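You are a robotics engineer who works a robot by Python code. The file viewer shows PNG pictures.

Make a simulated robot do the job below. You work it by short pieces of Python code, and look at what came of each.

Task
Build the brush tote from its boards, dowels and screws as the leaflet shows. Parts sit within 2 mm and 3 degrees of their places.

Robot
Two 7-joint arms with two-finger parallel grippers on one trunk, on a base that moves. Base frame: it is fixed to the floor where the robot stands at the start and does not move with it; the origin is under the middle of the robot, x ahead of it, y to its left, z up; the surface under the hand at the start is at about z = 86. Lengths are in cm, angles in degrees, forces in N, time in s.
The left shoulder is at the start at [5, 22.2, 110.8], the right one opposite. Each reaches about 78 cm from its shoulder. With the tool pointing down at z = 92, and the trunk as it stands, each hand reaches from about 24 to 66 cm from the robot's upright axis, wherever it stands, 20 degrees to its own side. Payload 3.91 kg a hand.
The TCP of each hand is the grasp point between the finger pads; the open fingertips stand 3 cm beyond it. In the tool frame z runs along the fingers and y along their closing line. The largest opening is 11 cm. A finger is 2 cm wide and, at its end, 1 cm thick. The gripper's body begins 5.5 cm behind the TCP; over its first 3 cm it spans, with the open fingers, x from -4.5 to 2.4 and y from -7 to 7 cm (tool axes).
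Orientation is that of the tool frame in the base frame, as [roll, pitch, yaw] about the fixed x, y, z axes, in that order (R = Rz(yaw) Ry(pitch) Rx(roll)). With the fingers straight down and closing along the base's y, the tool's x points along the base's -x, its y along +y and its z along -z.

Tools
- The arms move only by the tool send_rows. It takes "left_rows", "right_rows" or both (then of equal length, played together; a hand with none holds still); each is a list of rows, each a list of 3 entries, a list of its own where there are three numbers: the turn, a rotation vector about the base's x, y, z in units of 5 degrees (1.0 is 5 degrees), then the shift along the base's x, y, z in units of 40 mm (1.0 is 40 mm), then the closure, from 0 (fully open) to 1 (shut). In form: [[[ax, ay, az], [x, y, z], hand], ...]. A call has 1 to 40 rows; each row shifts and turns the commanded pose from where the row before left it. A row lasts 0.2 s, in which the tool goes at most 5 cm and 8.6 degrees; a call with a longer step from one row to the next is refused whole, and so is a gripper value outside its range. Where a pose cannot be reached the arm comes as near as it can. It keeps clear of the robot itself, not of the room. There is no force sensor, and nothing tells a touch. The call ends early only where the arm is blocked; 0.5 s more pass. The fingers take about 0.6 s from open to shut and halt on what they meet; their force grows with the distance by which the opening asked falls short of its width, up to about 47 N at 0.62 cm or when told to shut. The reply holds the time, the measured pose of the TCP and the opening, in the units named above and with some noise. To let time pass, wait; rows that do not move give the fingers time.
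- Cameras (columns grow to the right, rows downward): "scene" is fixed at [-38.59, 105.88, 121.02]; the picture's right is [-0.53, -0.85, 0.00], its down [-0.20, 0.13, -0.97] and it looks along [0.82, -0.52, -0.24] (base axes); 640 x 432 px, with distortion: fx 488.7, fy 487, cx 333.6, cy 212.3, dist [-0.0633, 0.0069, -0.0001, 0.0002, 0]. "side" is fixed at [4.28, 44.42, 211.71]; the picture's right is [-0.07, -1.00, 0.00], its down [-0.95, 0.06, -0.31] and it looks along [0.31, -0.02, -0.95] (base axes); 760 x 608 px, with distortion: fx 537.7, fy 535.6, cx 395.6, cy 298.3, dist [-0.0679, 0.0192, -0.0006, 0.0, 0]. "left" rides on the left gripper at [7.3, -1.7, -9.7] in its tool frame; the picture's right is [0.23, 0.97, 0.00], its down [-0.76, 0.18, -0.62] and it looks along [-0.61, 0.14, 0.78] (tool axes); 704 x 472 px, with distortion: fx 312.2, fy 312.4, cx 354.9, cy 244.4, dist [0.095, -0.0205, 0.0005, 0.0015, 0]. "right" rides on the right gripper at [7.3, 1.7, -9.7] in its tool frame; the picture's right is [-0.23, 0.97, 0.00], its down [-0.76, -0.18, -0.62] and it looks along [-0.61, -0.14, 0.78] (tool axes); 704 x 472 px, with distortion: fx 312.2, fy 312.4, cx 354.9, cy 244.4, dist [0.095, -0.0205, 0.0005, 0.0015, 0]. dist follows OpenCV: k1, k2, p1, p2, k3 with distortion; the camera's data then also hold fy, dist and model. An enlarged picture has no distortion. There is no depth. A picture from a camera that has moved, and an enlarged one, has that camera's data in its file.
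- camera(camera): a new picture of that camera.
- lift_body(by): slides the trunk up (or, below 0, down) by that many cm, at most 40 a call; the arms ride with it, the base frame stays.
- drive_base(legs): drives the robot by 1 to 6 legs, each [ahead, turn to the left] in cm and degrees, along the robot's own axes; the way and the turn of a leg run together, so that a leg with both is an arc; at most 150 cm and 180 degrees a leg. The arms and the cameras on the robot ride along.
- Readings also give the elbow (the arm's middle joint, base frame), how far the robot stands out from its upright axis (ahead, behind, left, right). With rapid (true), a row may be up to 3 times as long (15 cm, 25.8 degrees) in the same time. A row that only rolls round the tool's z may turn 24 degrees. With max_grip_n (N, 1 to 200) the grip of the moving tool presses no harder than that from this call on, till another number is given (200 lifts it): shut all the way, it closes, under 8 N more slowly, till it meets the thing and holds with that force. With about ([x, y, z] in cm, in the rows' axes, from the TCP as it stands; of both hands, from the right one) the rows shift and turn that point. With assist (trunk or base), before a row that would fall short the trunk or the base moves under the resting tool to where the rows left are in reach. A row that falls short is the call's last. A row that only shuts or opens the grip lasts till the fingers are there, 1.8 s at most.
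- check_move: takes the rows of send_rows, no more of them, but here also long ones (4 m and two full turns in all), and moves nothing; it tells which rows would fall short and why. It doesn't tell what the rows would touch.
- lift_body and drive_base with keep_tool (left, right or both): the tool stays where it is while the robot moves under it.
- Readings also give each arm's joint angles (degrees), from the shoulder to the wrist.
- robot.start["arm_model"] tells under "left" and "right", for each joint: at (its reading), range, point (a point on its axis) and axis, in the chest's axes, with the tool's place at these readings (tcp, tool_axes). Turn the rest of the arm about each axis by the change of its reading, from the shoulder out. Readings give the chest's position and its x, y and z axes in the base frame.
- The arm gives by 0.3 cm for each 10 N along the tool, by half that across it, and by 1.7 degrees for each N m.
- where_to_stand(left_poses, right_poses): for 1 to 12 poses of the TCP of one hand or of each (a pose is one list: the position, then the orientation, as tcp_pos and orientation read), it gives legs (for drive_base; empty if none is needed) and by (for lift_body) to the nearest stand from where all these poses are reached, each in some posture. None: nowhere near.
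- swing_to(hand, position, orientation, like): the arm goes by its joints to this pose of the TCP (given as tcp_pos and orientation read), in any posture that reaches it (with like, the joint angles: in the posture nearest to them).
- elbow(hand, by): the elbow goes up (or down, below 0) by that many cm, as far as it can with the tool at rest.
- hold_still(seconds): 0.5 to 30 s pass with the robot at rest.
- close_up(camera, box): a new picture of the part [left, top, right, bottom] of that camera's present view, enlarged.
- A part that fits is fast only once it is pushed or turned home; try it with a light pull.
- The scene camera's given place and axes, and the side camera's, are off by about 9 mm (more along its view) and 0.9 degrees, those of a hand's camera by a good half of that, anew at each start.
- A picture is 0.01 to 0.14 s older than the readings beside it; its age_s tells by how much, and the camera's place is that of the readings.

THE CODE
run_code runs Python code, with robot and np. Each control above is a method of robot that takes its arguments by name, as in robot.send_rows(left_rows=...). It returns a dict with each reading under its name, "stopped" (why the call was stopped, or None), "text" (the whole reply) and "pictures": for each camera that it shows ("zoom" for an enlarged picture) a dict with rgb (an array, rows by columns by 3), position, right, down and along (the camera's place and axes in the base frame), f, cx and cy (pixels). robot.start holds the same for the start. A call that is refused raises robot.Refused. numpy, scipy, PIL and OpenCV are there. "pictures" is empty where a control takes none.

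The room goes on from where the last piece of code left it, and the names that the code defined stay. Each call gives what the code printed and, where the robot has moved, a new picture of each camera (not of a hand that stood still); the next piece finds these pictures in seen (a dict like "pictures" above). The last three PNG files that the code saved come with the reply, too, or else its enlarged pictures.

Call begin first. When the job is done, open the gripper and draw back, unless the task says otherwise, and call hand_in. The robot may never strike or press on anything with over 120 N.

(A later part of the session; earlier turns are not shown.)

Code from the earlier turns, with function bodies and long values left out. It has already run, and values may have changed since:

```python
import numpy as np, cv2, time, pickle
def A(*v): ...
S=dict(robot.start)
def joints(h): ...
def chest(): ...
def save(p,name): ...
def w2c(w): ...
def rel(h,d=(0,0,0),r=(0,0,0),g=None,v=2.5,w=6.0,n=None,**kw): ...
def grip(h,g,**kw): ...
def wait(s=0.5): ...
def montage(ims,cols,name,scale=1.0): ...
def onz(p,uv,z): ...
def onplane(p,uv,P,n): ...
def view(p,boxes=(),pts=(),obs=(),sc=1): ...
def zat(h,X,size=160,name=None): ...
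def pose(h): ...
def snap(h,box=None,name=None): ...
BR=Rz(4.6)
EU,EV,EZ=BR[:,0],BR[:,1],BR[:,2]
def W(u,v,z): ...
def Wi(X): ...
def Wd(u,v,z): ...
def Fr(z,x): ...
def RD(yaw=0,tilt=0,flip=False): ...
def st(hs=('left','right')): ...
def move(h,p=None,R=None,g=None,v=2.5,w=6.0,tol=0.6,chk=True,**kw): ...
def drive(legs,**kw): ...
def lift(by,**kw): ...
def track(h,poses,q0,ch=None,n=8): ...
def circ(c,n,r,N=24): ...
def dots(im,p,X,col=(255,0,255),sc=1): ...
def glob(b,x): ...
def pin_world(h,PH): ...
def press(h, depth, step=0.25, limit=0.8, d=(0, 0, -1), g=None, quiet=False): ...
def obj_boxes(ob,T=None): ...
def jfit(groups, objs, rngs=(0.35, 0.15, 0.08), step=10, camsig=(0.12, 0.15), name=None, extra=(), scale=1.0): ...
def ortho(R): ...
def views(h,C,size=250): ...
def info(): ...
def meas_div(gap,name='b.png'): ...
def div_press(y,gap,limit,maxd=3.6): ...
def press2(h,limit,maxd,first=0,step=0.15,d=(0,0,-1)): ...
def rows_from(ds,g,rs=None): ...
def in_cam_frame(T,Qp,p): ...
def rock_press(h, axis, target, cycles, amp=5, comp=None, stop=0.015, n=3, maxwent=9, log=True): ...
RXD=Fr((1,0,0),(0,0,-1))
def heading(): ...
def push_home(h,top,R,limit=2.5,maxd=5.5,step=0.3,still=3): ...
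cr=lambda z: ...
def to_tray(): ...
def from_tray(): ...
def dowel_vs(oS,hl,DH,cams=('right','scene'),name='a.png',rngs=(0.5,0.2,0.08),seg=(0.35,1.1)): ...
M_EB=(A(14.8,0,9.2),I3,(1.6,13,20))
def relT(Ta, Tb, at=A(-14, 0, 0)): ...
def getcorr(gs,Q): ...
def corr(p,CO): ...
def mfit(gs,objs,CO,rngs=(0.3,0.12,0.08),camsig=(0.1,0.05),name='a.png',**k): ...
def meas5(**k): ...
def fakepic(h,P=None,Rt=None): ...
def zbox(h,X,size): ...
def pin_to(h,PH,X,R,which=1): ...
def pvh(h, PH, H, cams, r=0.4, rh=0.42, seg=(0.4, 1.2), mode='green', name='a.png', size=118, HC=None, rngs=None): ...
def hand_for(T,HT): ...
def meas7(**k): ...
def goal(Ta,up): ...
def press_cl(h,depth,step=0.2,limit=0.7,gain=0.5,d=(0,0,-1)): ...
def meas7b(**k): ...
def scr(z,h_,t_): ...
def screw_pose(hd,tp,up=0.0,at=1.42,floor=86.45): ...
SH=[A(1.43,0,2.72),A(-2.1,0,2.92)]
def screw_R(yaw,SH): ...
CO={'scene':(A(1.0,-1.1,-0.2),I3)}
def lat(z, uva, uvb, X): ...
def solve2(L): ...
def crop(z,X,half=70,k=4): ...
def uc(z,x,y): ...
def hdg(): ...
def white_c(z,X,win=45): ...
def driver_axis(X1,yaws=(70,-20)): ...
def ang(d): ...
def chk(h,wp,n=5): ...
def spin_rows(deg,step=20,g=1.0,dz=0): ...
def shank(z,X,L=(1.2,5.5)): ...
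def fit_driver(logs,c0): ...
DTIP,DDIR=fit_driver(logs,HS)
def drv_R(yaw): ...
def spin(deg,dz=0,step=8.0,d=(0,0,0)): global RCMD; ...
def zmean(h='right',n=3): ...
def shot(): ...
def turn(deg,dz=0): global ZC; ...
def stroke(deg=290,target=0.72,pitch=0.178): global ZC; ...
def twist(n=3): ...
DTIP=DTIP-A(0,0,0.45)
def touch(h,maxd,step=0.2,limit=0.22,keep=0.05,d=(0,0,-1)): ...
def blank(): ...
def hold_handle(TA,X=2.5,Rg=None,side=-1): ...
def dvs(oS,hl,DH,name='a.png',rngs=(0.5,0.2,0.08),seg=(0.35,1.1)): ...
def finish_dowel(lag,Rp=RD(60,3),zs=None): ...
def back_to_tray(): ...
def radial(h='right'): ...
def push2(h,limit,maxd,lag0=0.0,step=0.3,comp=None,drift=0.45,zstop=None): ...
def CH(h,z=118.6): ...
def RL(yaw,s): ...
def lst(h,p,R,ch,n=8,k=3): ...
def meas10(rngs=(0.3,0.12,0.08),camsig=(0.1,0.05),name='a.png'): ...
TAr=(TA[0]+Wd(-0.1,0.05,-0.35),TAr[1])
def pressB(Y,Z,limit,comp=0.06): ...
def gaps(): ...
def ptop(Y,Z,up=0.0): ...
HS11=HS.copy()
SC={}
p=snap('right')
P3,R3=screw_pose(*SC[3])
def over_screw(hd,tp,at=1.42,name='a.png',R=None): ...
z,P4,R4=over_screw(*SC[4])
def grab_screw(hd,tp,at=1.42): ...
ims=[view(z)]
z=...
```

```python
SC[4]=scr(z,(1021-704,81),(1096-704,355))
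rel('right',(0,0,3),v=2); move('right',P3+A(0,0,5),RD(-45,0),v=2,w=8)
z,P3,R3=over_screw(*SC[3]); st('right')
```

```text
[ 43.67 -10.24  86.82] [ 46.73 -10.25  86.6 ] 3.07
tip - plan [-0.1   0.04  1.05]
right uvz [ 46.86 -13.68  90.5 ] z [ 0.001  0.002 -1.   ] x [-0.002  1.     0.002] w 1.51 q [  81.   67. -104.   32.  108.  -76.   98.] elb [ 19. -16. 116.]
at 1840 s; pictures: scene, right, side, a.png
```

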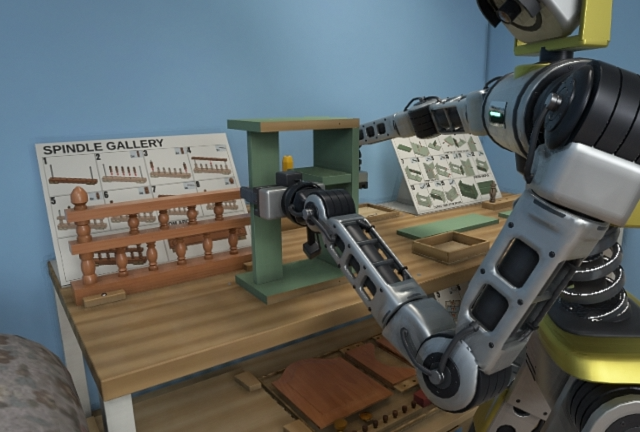

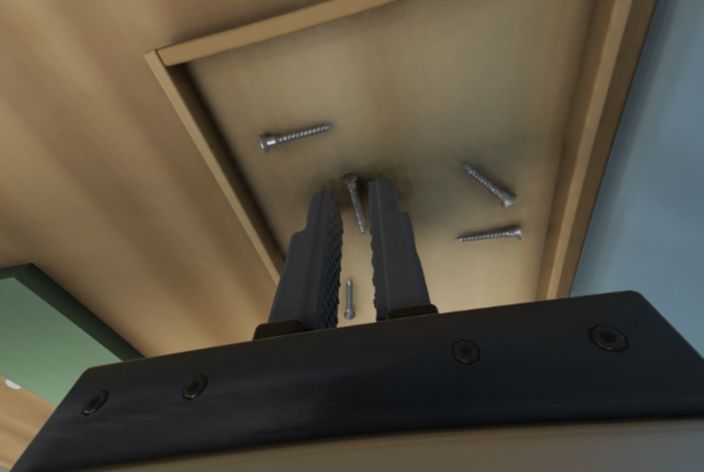

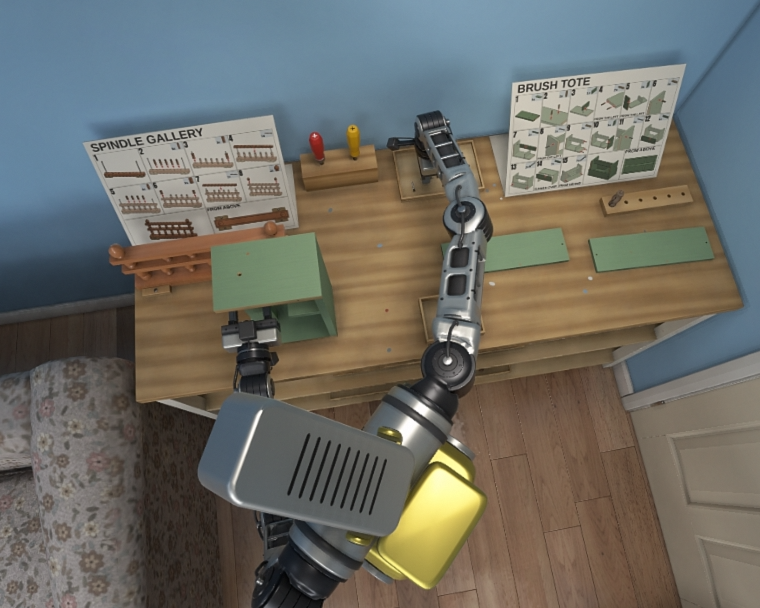

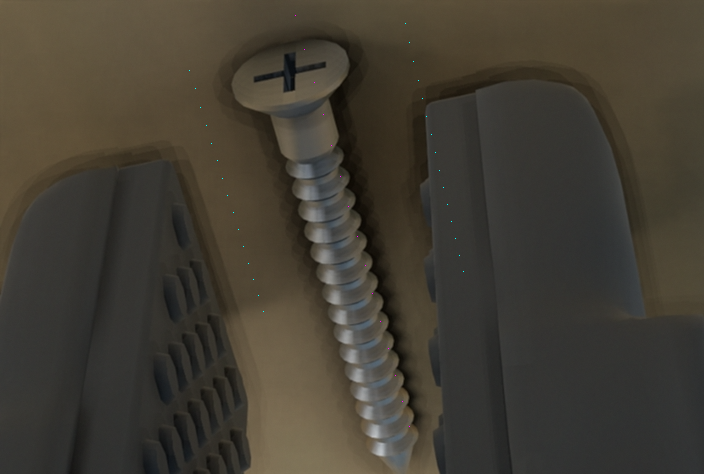

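```python
SC[3]=scr(z,(290,73),(404,483))
zf=grab_screw(*SC[3]); Pq,Rq=pose('right'); SH3=[Rq.T@(SC[3][0]-Pq),Rq.T@(SC[3][1]-Pq)]; print(SH3,SH)
rel('right',(0,0,1.2),v=0.8); rel('right',(0,0,5),v=2); wait()
z=zat('right',pose('right')[0]+3*pose('right')[1][:,2],100); im=view(z); Pq,Rq=pose('right'); dots(im,z,np.array([Pq+Rq@x for x in SH]),(255,0,255)); save(im,'a.png')
print(Rq.T@(onplane(z,[(300,70)],Pq+Rq@SH[0],Rq[:,2])[0]-Pq))
HS=HS11.copy(); Rs=screw_R(0,SH); print(BR.T@Rs)
wp=[(W(42,-10,104),RD(-45,10)),(W(36,-4,112),RD(0,20)),(W(36,0,118),RD(45,70)),(W(32,10,124),Fr((1,1,0),(1,-1,0))),(W(26,22,128),RD(25,85,True)),(pin_to('right',SH,HS+A(0,0,5.5),Rs),Rs),(pin_to('right',SH,HS+A(0,0,-1),Rs),Rs)]
print(track('right',wp,joints('right')))
```

```text
[ 46.81 -12.7   86.82] [ 46.81 -16.39  86.6 ] 3.7
touch: sent 0.75 lag 0.26
floor 86.54 width 0.24
[array([1.42 , 0.001, 2.749]), array([-2.27 , -0.006,  2.972])] [array([1.43, 0.  , 2.72]), array([-2.1 ,  0.  ,  2.92])]
[1.386 0.005 2.72 ]
[[ 0.057  0.     0.998]
 [ 0.    -1.    -0.   ]
 [ 0.998  0.    -0.057]]
[(20, [99, 84, -93, 75, 79, -95, 80]), (16, [104, 90, -83, 101, 77, -99, 53]), (22, [105, 113, -88, 118, 84, -37, 9]), (14, [96, 103, -84, 130, 26, -30, -21]), (11, [103, 60, -80, 128, 23, -93, -102]), (-1, [144, 2, -126, 112, 73, -110, -48]), (7, [140, -6, -134, 114, 76, -106, -36])]
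at 1849 s; pictures: scene, right, side, a.png
```

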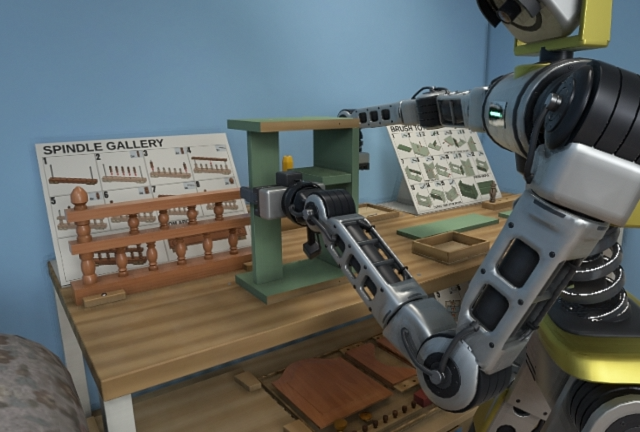

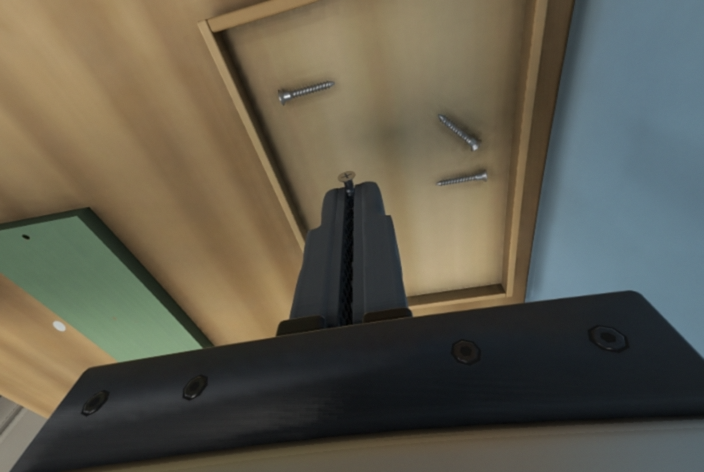

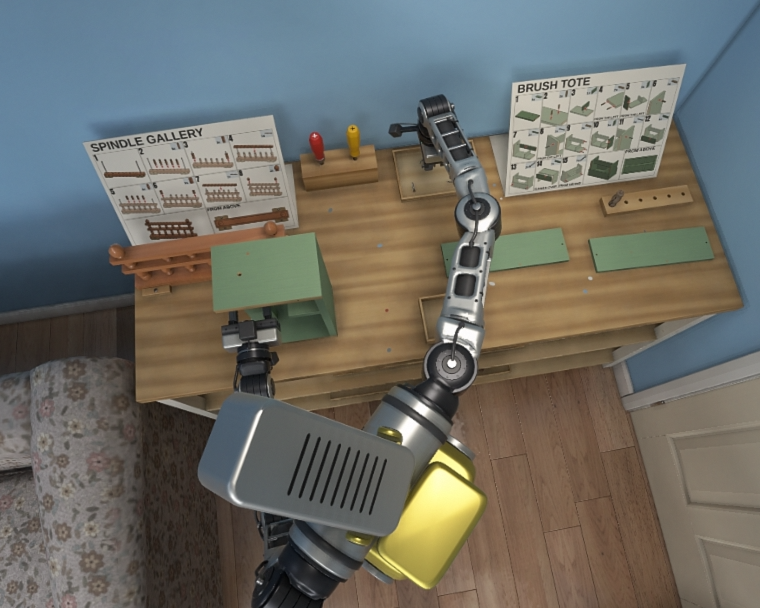

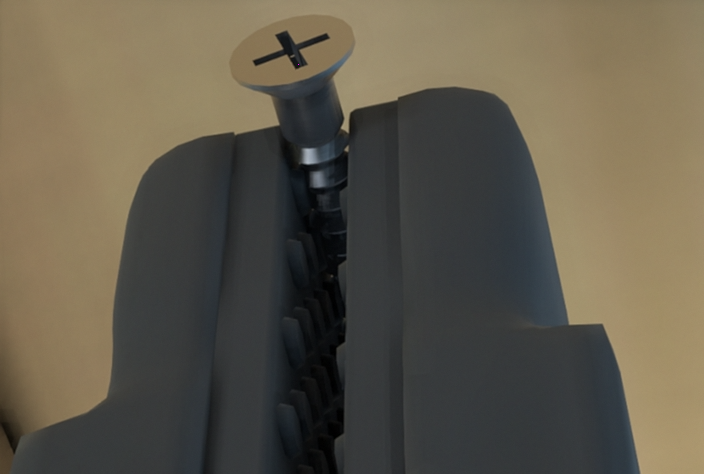

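```python
SHL=[A(1.58,0,2.72),A(-1.95,0,2.92)]; Rs=screw_R(10,SHL)
wp=[(W(42,-10,104),RD(-45,10)),(W(36,-4,112),RD(0,20)),(W(36,0,118),RD(45,70)),(W(32,10,124),Fr((1,1,0),(1,-1,0))),(W(26,22,127),RD(25,85,True)),(pin_to('right',SHL,HS+A(0,0,4.0),Rs),Rs),(pin_to('right',SHL,HS+A(0,0,-1),Rs),Rs)]
print(track('right',wp,joints('right')))
if chk('right',wp,n=5):
    for p_,R_ in wp[:-1]: move('right',p_,R_,v=3.5,w=8)
    move('right',pin_to('right',SHL,HS+A(0,0,2.0)-Rs[:,2]*A(1,1,0)*1.5,Rs),Rs,v=1.5); wait(); st('right')
    z1=zat('right',HS+A(0,0,1),160); z2=zat('scene',HS+A(0,0,2),107); Pq,Rq=pose('right')
    im=view(z1); dots(im,z1,circ(HS,EZ,0.42,30),(255,0,255)); montage([im,view(z2)],2,'a.png')
```

```text
[(20, [99, 84, -93, 75, 79, -95, 80]), (16, [104, 90, -83, 101, 77, -99, 53]), (22, [105, 113, -88, 118, 84, -37, 9]), (14, [96, 103, -84, 130, 26, -30, -21]), (11, [102, 60, -80, 129, 22, -93, -101]), (-1, [139, 10, -122, 122, 61, -111, -48]), (7, [141, 0, -132, 123, 65, -104, -35])]
every row is in reach
right uvz [ 10.73  28.26 121.04] z [ 0.984  0.17  -0.059] x [0.059 0.01  0.998] w 0.24 q [ 136.    7. -121.  123.   61. -115.  -44.] elb [  7.   7. 139.]
at 1864 s; pictures: scene, right, side, a.png
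```

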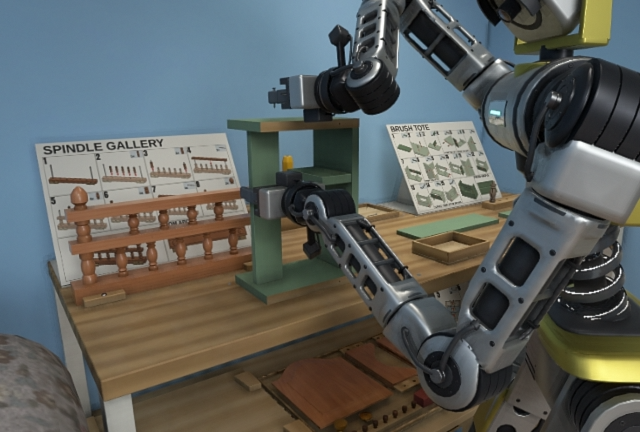

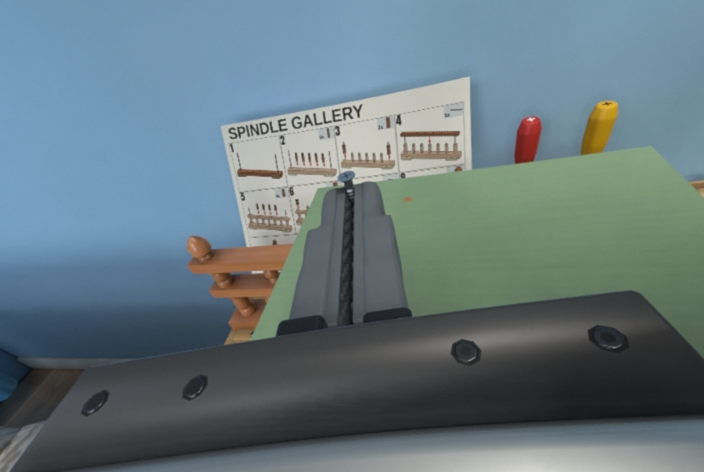

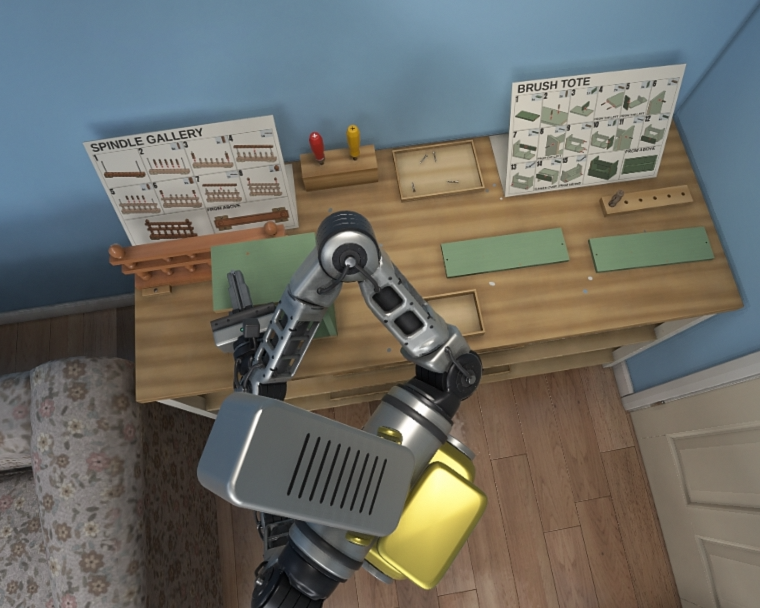

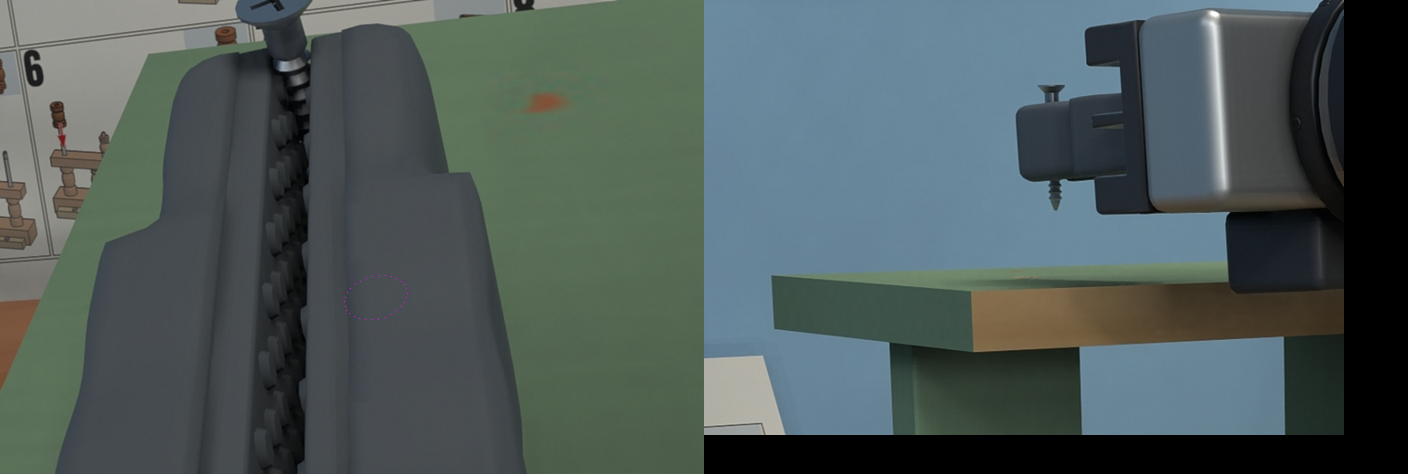

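```python
oT=dict(T=(HS-TAr[1]@A(15.6,0,14),TAr[1]),boxes=[M_EB],sig=A(.3,.3,.1,.1,.1,.5))
move('right',pin_to('right',SHL,HS+A(0,0,0.8),Rs),Rs,v=0.8); wait(); st('right')
p=snap('right'); Ts,Q=jfit([[p]],[oT],rngs=(0.5,0.2,0.08),camsig=(0.01,0.01)); Hn=glob(Ts[0],A(15.6,0,14)); tipn=pin_world('right',SHL)[1]; print('hole',Wi(Hn).round(2),'tip',Wi(tipn).round(2))
z2=corr(zat('scene',HS+A(0,0,1),107),CO); c2=crop(z2,HS+A(0,0,0.9),58,4)
montage([view(p,obj_boxes(oT,Ts[0])),c2],2,'a.png')
```

```text
right uvz [ 11.98  28.59 119.98] z [ 0.983  0.176 -0.059] x [0.059 0.01  0.998] w 0.24 q [ 140.    4. -128.  123.   63. -107.  -40.] elb [  5.   8. 141.]
  jfit edges 44 pins 0 holes 0 med 0.007 inl 0.98
hole [ 15.04  28.94 117.13] tip [ 14.81  29.16 117.94]
at 1865 s; pictures: scene, right, side, a.png
```

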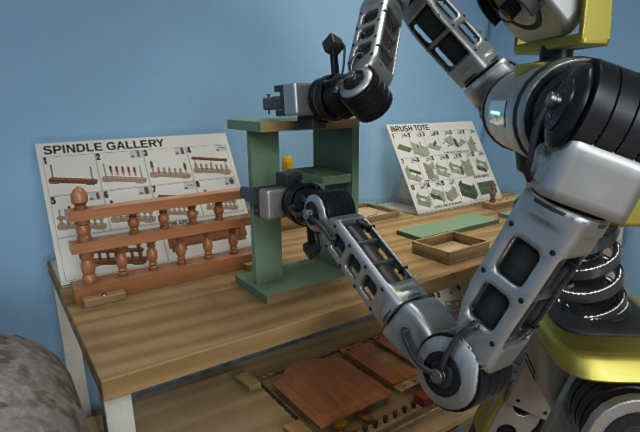

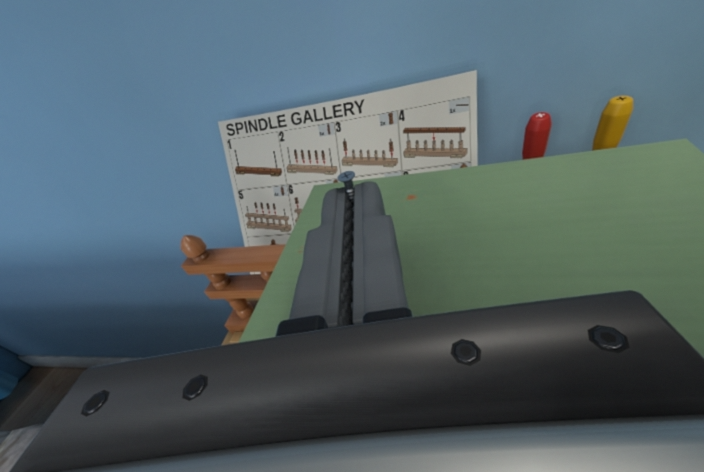

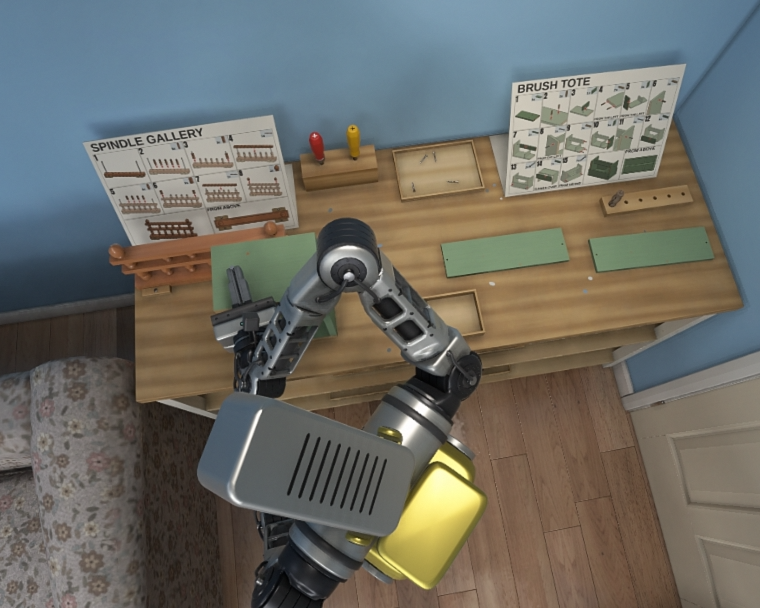

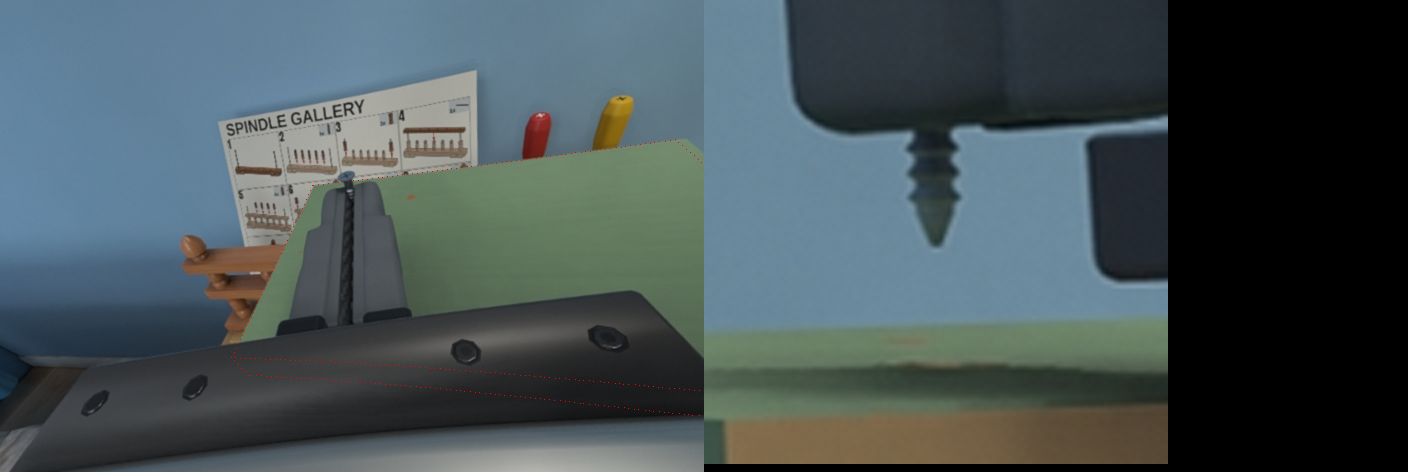

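```python
rel('right',Wd(0.2,-0.18,-0.5),v=0.4); wait(); ims=[]
z2=corr(zat('scene',HS+A(0,0,1),107),CO); ims.append(crop(z2,HS+A(0,0,0.9),58,4))
d_,lag=press('right',1.1,step=0.15,limit=0.2); wait()
z2=corr(zat('scene',HS+A(0,0,1),107),CO); ims.append(crop(z2,HS+A(0,0,0.9),58,4)); ims.append(view(zat('right',HS+A(0,0,2),110)))
montage(ims,2,'a.png'); st('right')
```

```text
press (sent,lag): [(0.15, -0.23), (0.3, -0.06), (0.45, -0.1), (0.6, -0.15), (0.75, -0.17), (0.9, -0.19), (1.05, -0.11), (1.1, -0.07)] side [-0.01  0.13  0.  ]
right uvz [ 12.29  28.54 118.51] z [ 0.983  0.176 -0.058] x [0.057 0.01  0.998] w 0.24 q [ 139.    2. -131.  123.   63. -106.  -37.] elb [  5.   9. 141.]
at 1872 s; pictures: scene, right, side, a.png
```

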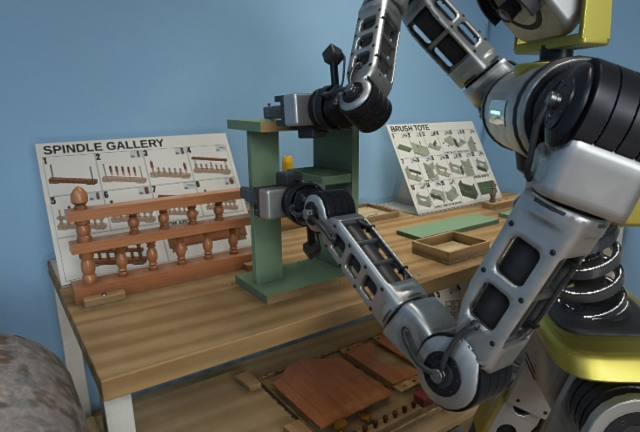

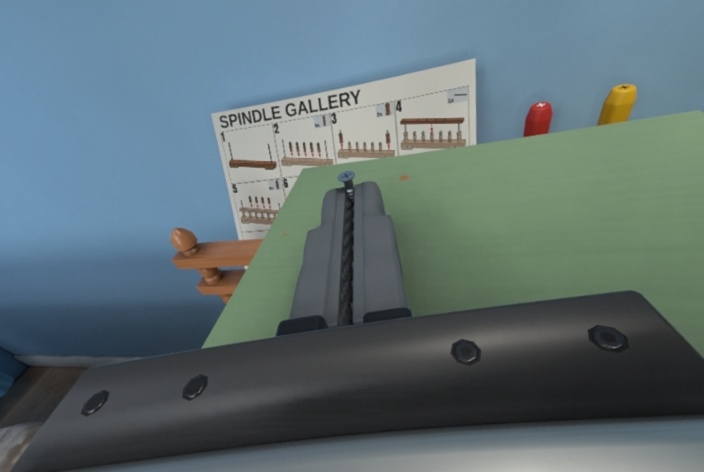

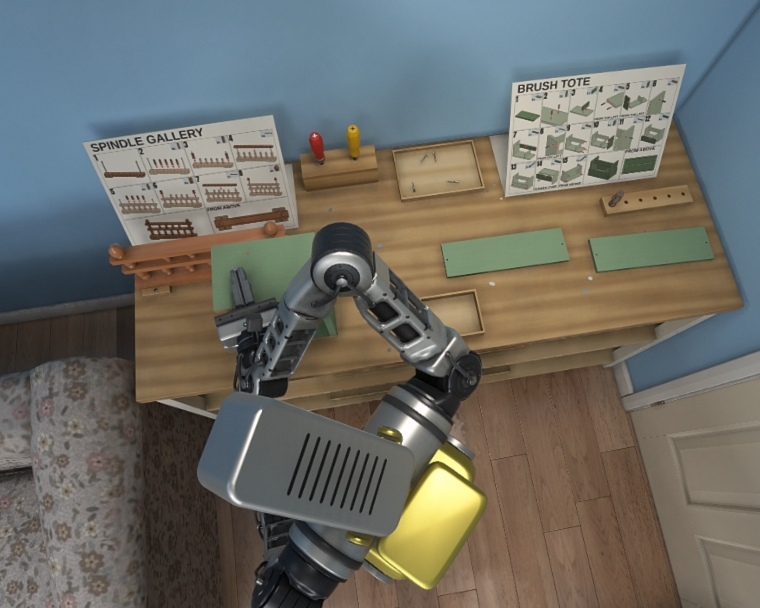

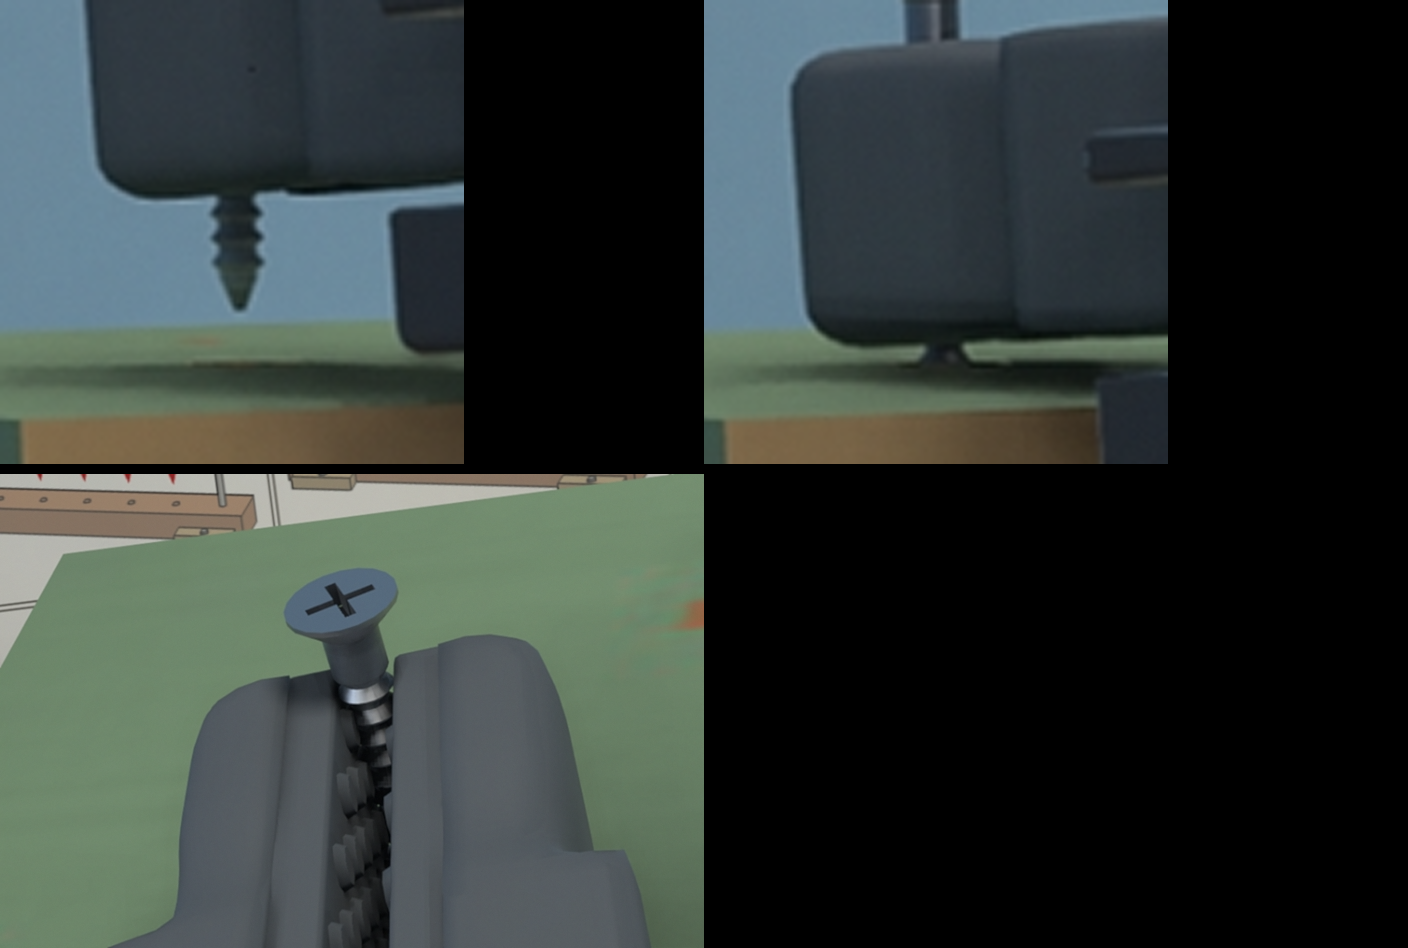

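```python
rel('right',(0,0,-0.08),n=1); grip('right',w2c(0.65)); wait(); ims=[view(zat('right',HS+A(0,0,1.5),110))]
grip('right',w2c(1.6)); wait(); ims.append(view(zat('right',HS+A(0,0,1.5),110)))
montage(ims,2,'a.png'); st('right')
```

```text
right uvz [ 12.32  28.5  118.46] z [ 0.982  0.177 -0.058] x [0.057 0.009 0.998] w 1.58 q [ 139.    2. -131.  123.   63. -106.  -36.] elb [  5.   9. 140.]
at 1874 s; pictures: scene, right, side, a.png
```

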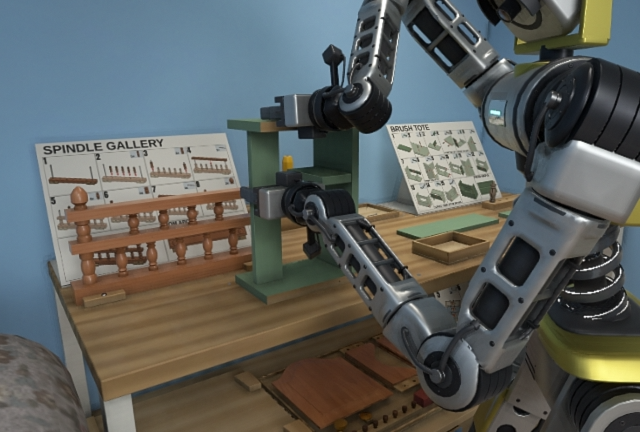

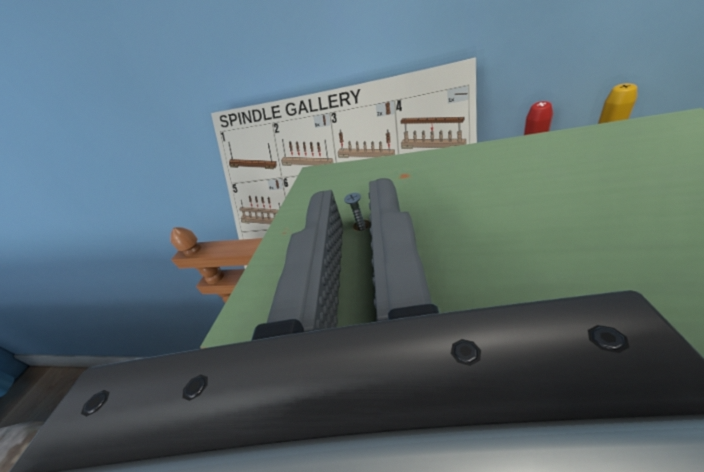

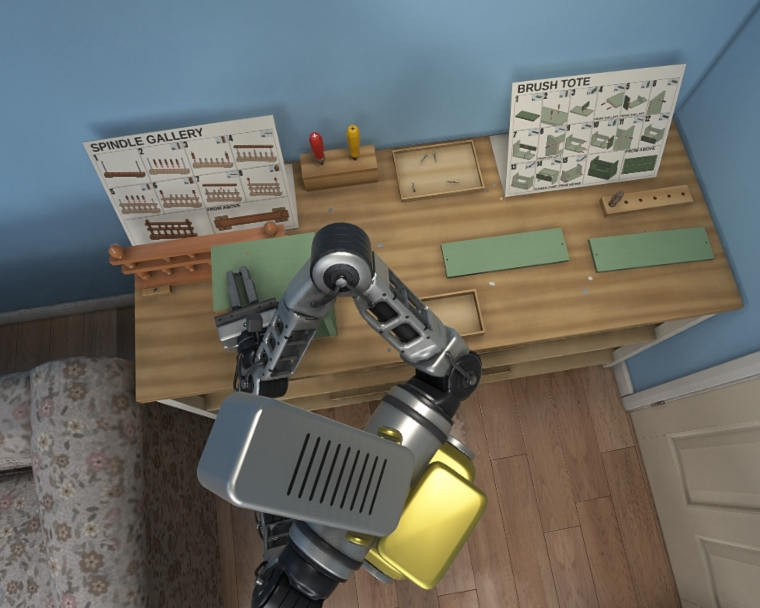

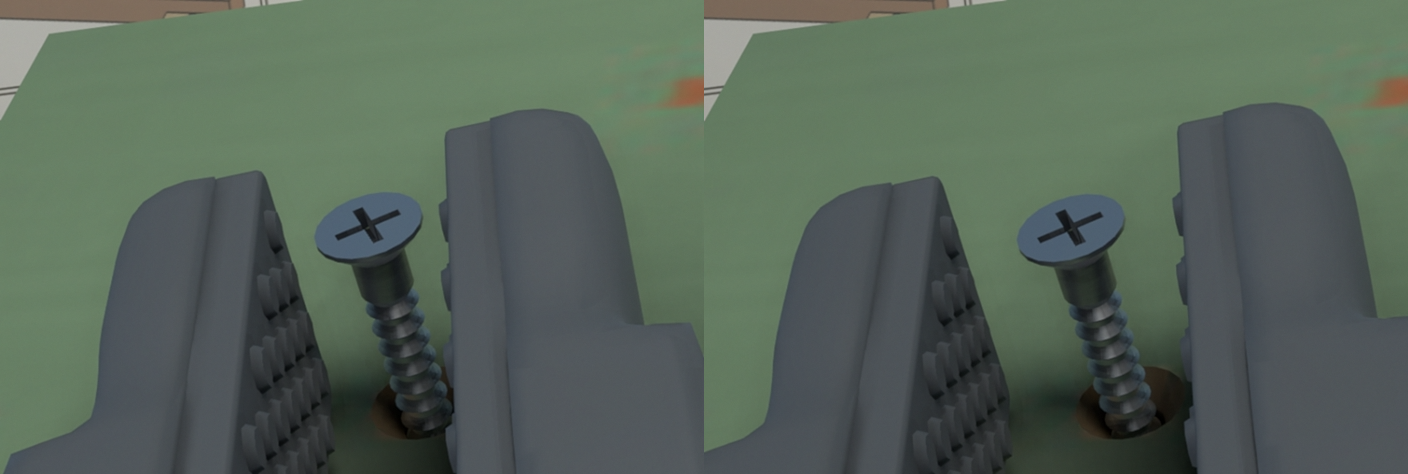

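```python
grip('right',w2c(3)); rel('right',(0,0,5),v=1.2)
wp=[(W(26,22,128),RD(25,85,True)),(W(32,10,124),Fr((1,1,0),(1,-1,0))),(W(36,0,118),RD(45,70)),(W(36,-10,114),RD(45,20)),(W(24,-32,112),RD(50,5))]
print(track('right',wp,joints('right'))); assert chk('right',wp)
for p_,R_ in wp: move('right',p_,R_,v=4,w=8)
z2=zat('scene',HS+A(0,0,1),80); save(view(z2),'a.png'); st()
```

```text
[(13, [134, 57, -115, 129, 30, -85, -87]), (11, [113, 103, -98, 130, 29, -32, -27]), (14, [109, 113, -92, 118, 83, -38, 8]), (19, [97, 100, -71, 93, 92, -96, -6]), (14, [73, 133, -66, 92, 105, -97, -42])]
every row is in reach
left uvz [ 14.22  30.48 104.62] z [ 1.     0.007 -0.003] x [-0.003  0.001 -1.   ] w 5.47 q [ 19.  -5. -41. 104.   8. -31.   2.] elb [-31.  30.  92.]
right uvz [ 24.17 -31.96 111.92] z [ 0.056  0.067 -0.996] x [-0.641 -0.762 -0.087] w 3.1 q [  92.  127.  -67.   91.   93. -111.  -40.] elb [ -3. -35. 119.]
at 1888 s; pictures: scene, right, side, a.png
```

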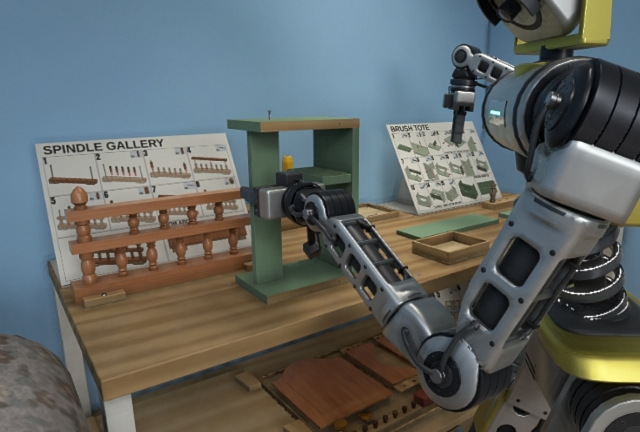

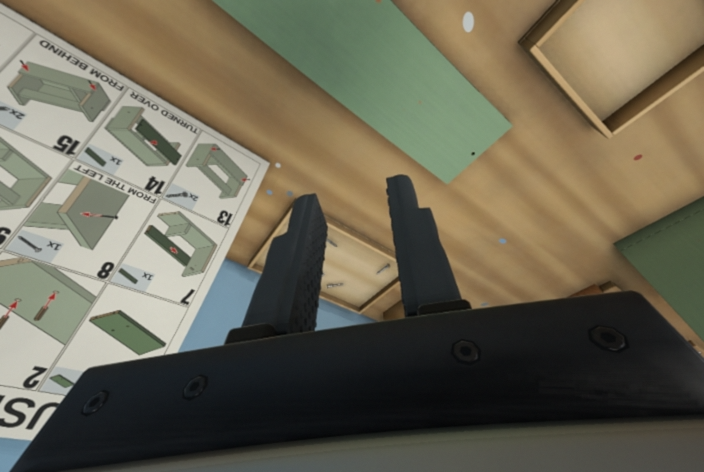

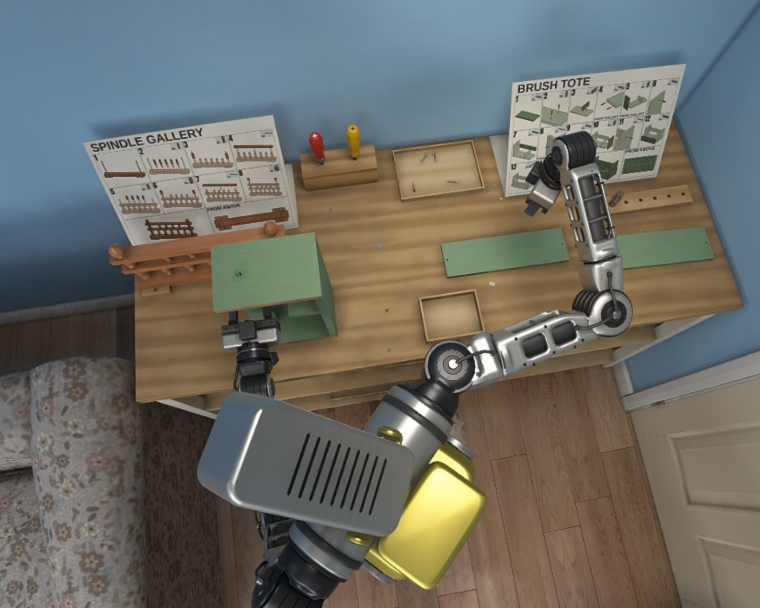

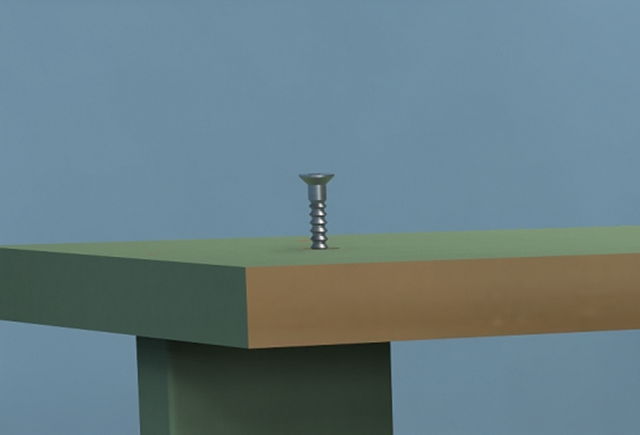

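```python
print(lst('left',pose('left')[0],RXD,CH(83,123),n=6,k=2))
grip('left',w2c(8.0))
lift(123-chest()[0][2],keep_tool='left'); st('left')
drive([[0,83-hdg()]],keep_tool='left'); st()
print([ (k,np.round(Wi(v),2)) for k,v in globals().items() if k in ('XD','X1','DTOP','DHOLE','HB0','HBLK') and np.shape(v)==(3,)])
```

```text
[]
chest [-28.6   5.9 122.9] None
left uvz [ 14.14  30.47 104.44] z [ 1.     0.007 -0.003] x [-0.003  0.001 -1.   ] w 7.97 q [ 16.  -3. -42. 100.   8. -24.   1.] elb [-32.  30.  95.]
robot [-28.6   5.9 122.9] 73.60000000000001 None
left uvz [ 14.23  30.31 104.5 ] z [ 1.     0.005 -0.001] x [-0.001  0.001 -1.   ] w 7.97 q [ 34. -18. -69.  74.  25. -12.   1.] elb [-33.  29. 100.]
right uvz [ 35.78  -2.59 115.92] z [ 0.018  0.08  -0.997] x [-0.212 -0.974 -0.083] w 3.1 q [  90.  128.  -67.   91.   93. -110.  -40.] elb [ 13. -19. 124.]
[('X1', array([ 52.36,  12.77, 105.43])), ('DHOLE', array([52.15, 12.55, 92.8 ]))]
at 1895 s; pictures: scene, right, left, side
```

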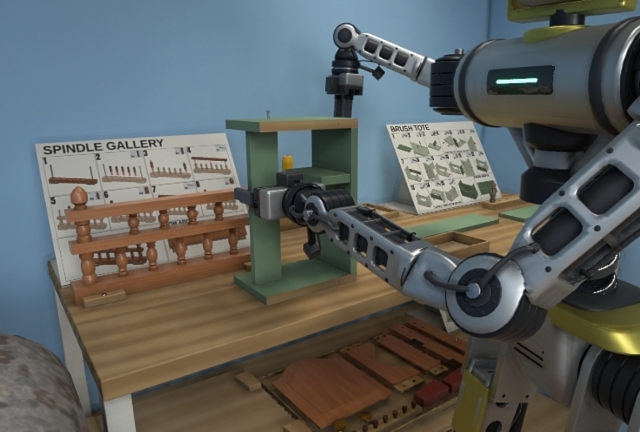

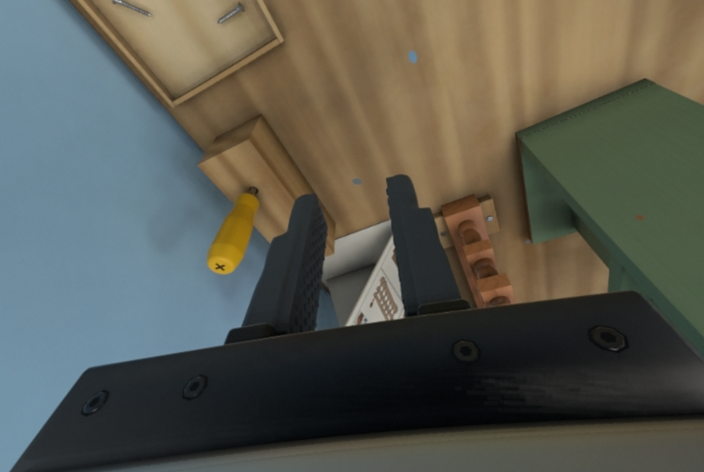

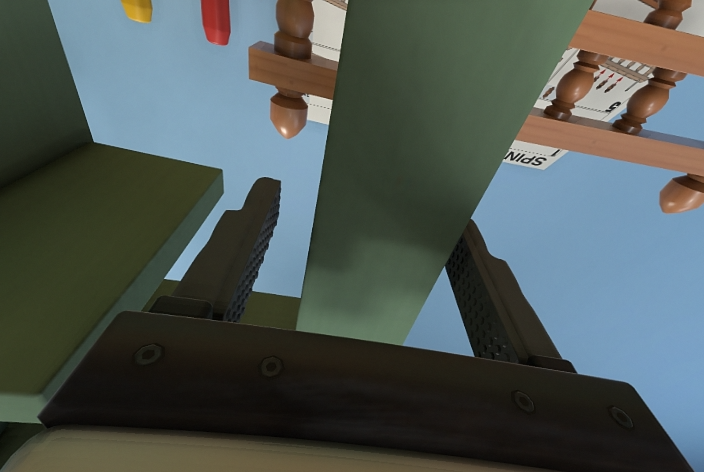

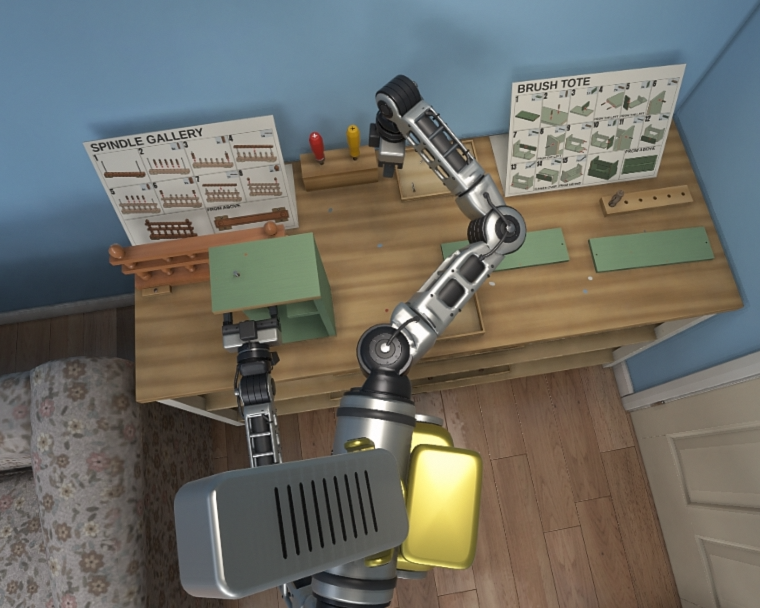

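```python
X1=W(51.8,12.4,105.5)
wp=[(W(44,6,114),RD(70,5)),(X1+A(0,0,4.2),RD(70,0)),(X1+A(0,0,4.2),RD(-20,0)),(X1+A(0,0,4.2),RD(92,0)),(X1-A(0,0,4.9),RD(92,0)),(X1+A(0,0,2.9),RD(92,0))]
print(track('right',wp,joints('right'))); chk('right',wp,n=6)
```

```text
[(11, [57, 112, -56, 70, 103, -93, -34]), (7, [85, 71, -30, 18, 35, -103, -57]), (12, [86, 71, -31, 18, 36, -103, 33]), (12, [88, 72, -44, 18, 46, -102, -78]), (14, [64, 74, -44, 21, 68, -91, -74]), (15, [87, 74, -54, 20, 58, -100, -75])]
every row is in reach
at 1895 s; pictures: scene, side
```

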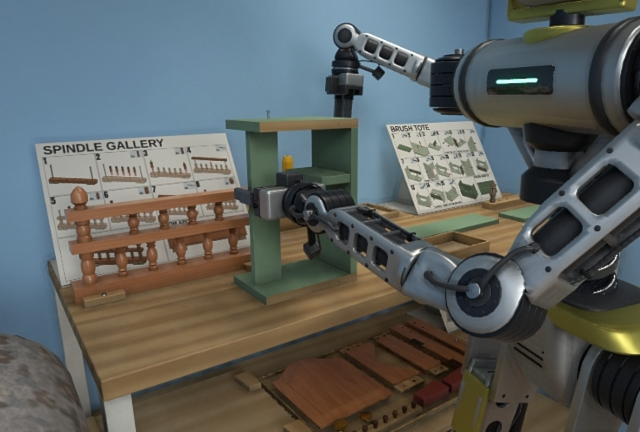

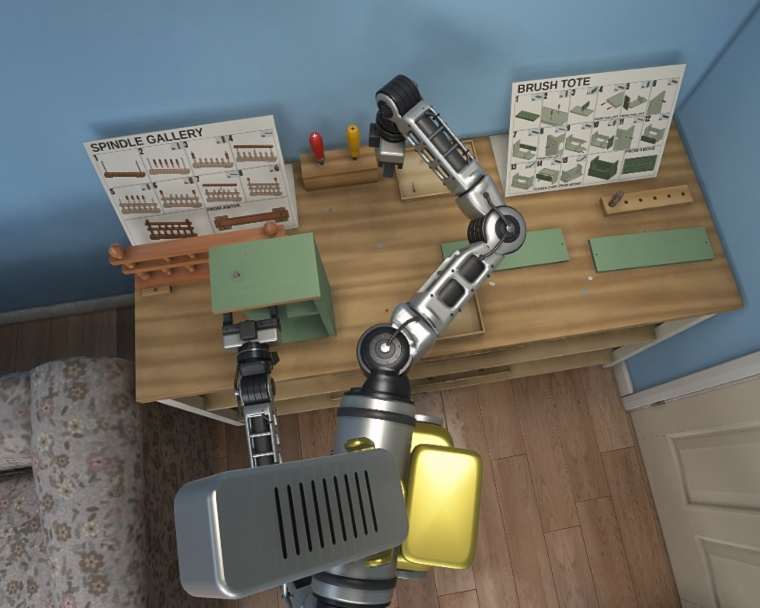

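```python
move('right',*wp[0],g=w2c(5.0),v=3,w=8)
XT,mid,ax=driver_axis(X1); st('right'); print(DTIP,DDIR)
```

```text
r 1.641 off 0.318 tilt 2.15 score 4.0
  r 1.604 off -0.166 tilt -0.80 score 4.7
  top [ 51.33  12.48 105.65] [0.064 0.064] mid [ 51.46  12.45 101.95] axis [-0.037  0.01   0.999]
right uvz [ 51.88  12.4  109.56] z [ 0.003  0.003 -1.   ] x [-0.938  0.347 -0.002] w 5.04 q [  89.   72.  -45.   18.   48. -102.   35.] elb [ 24.   7. 124.]
[ 0.419  0.068 13.4  ] [0.024 0.009 1.   ]
at 1902 s; pictures: scene, right, side, a.png
```

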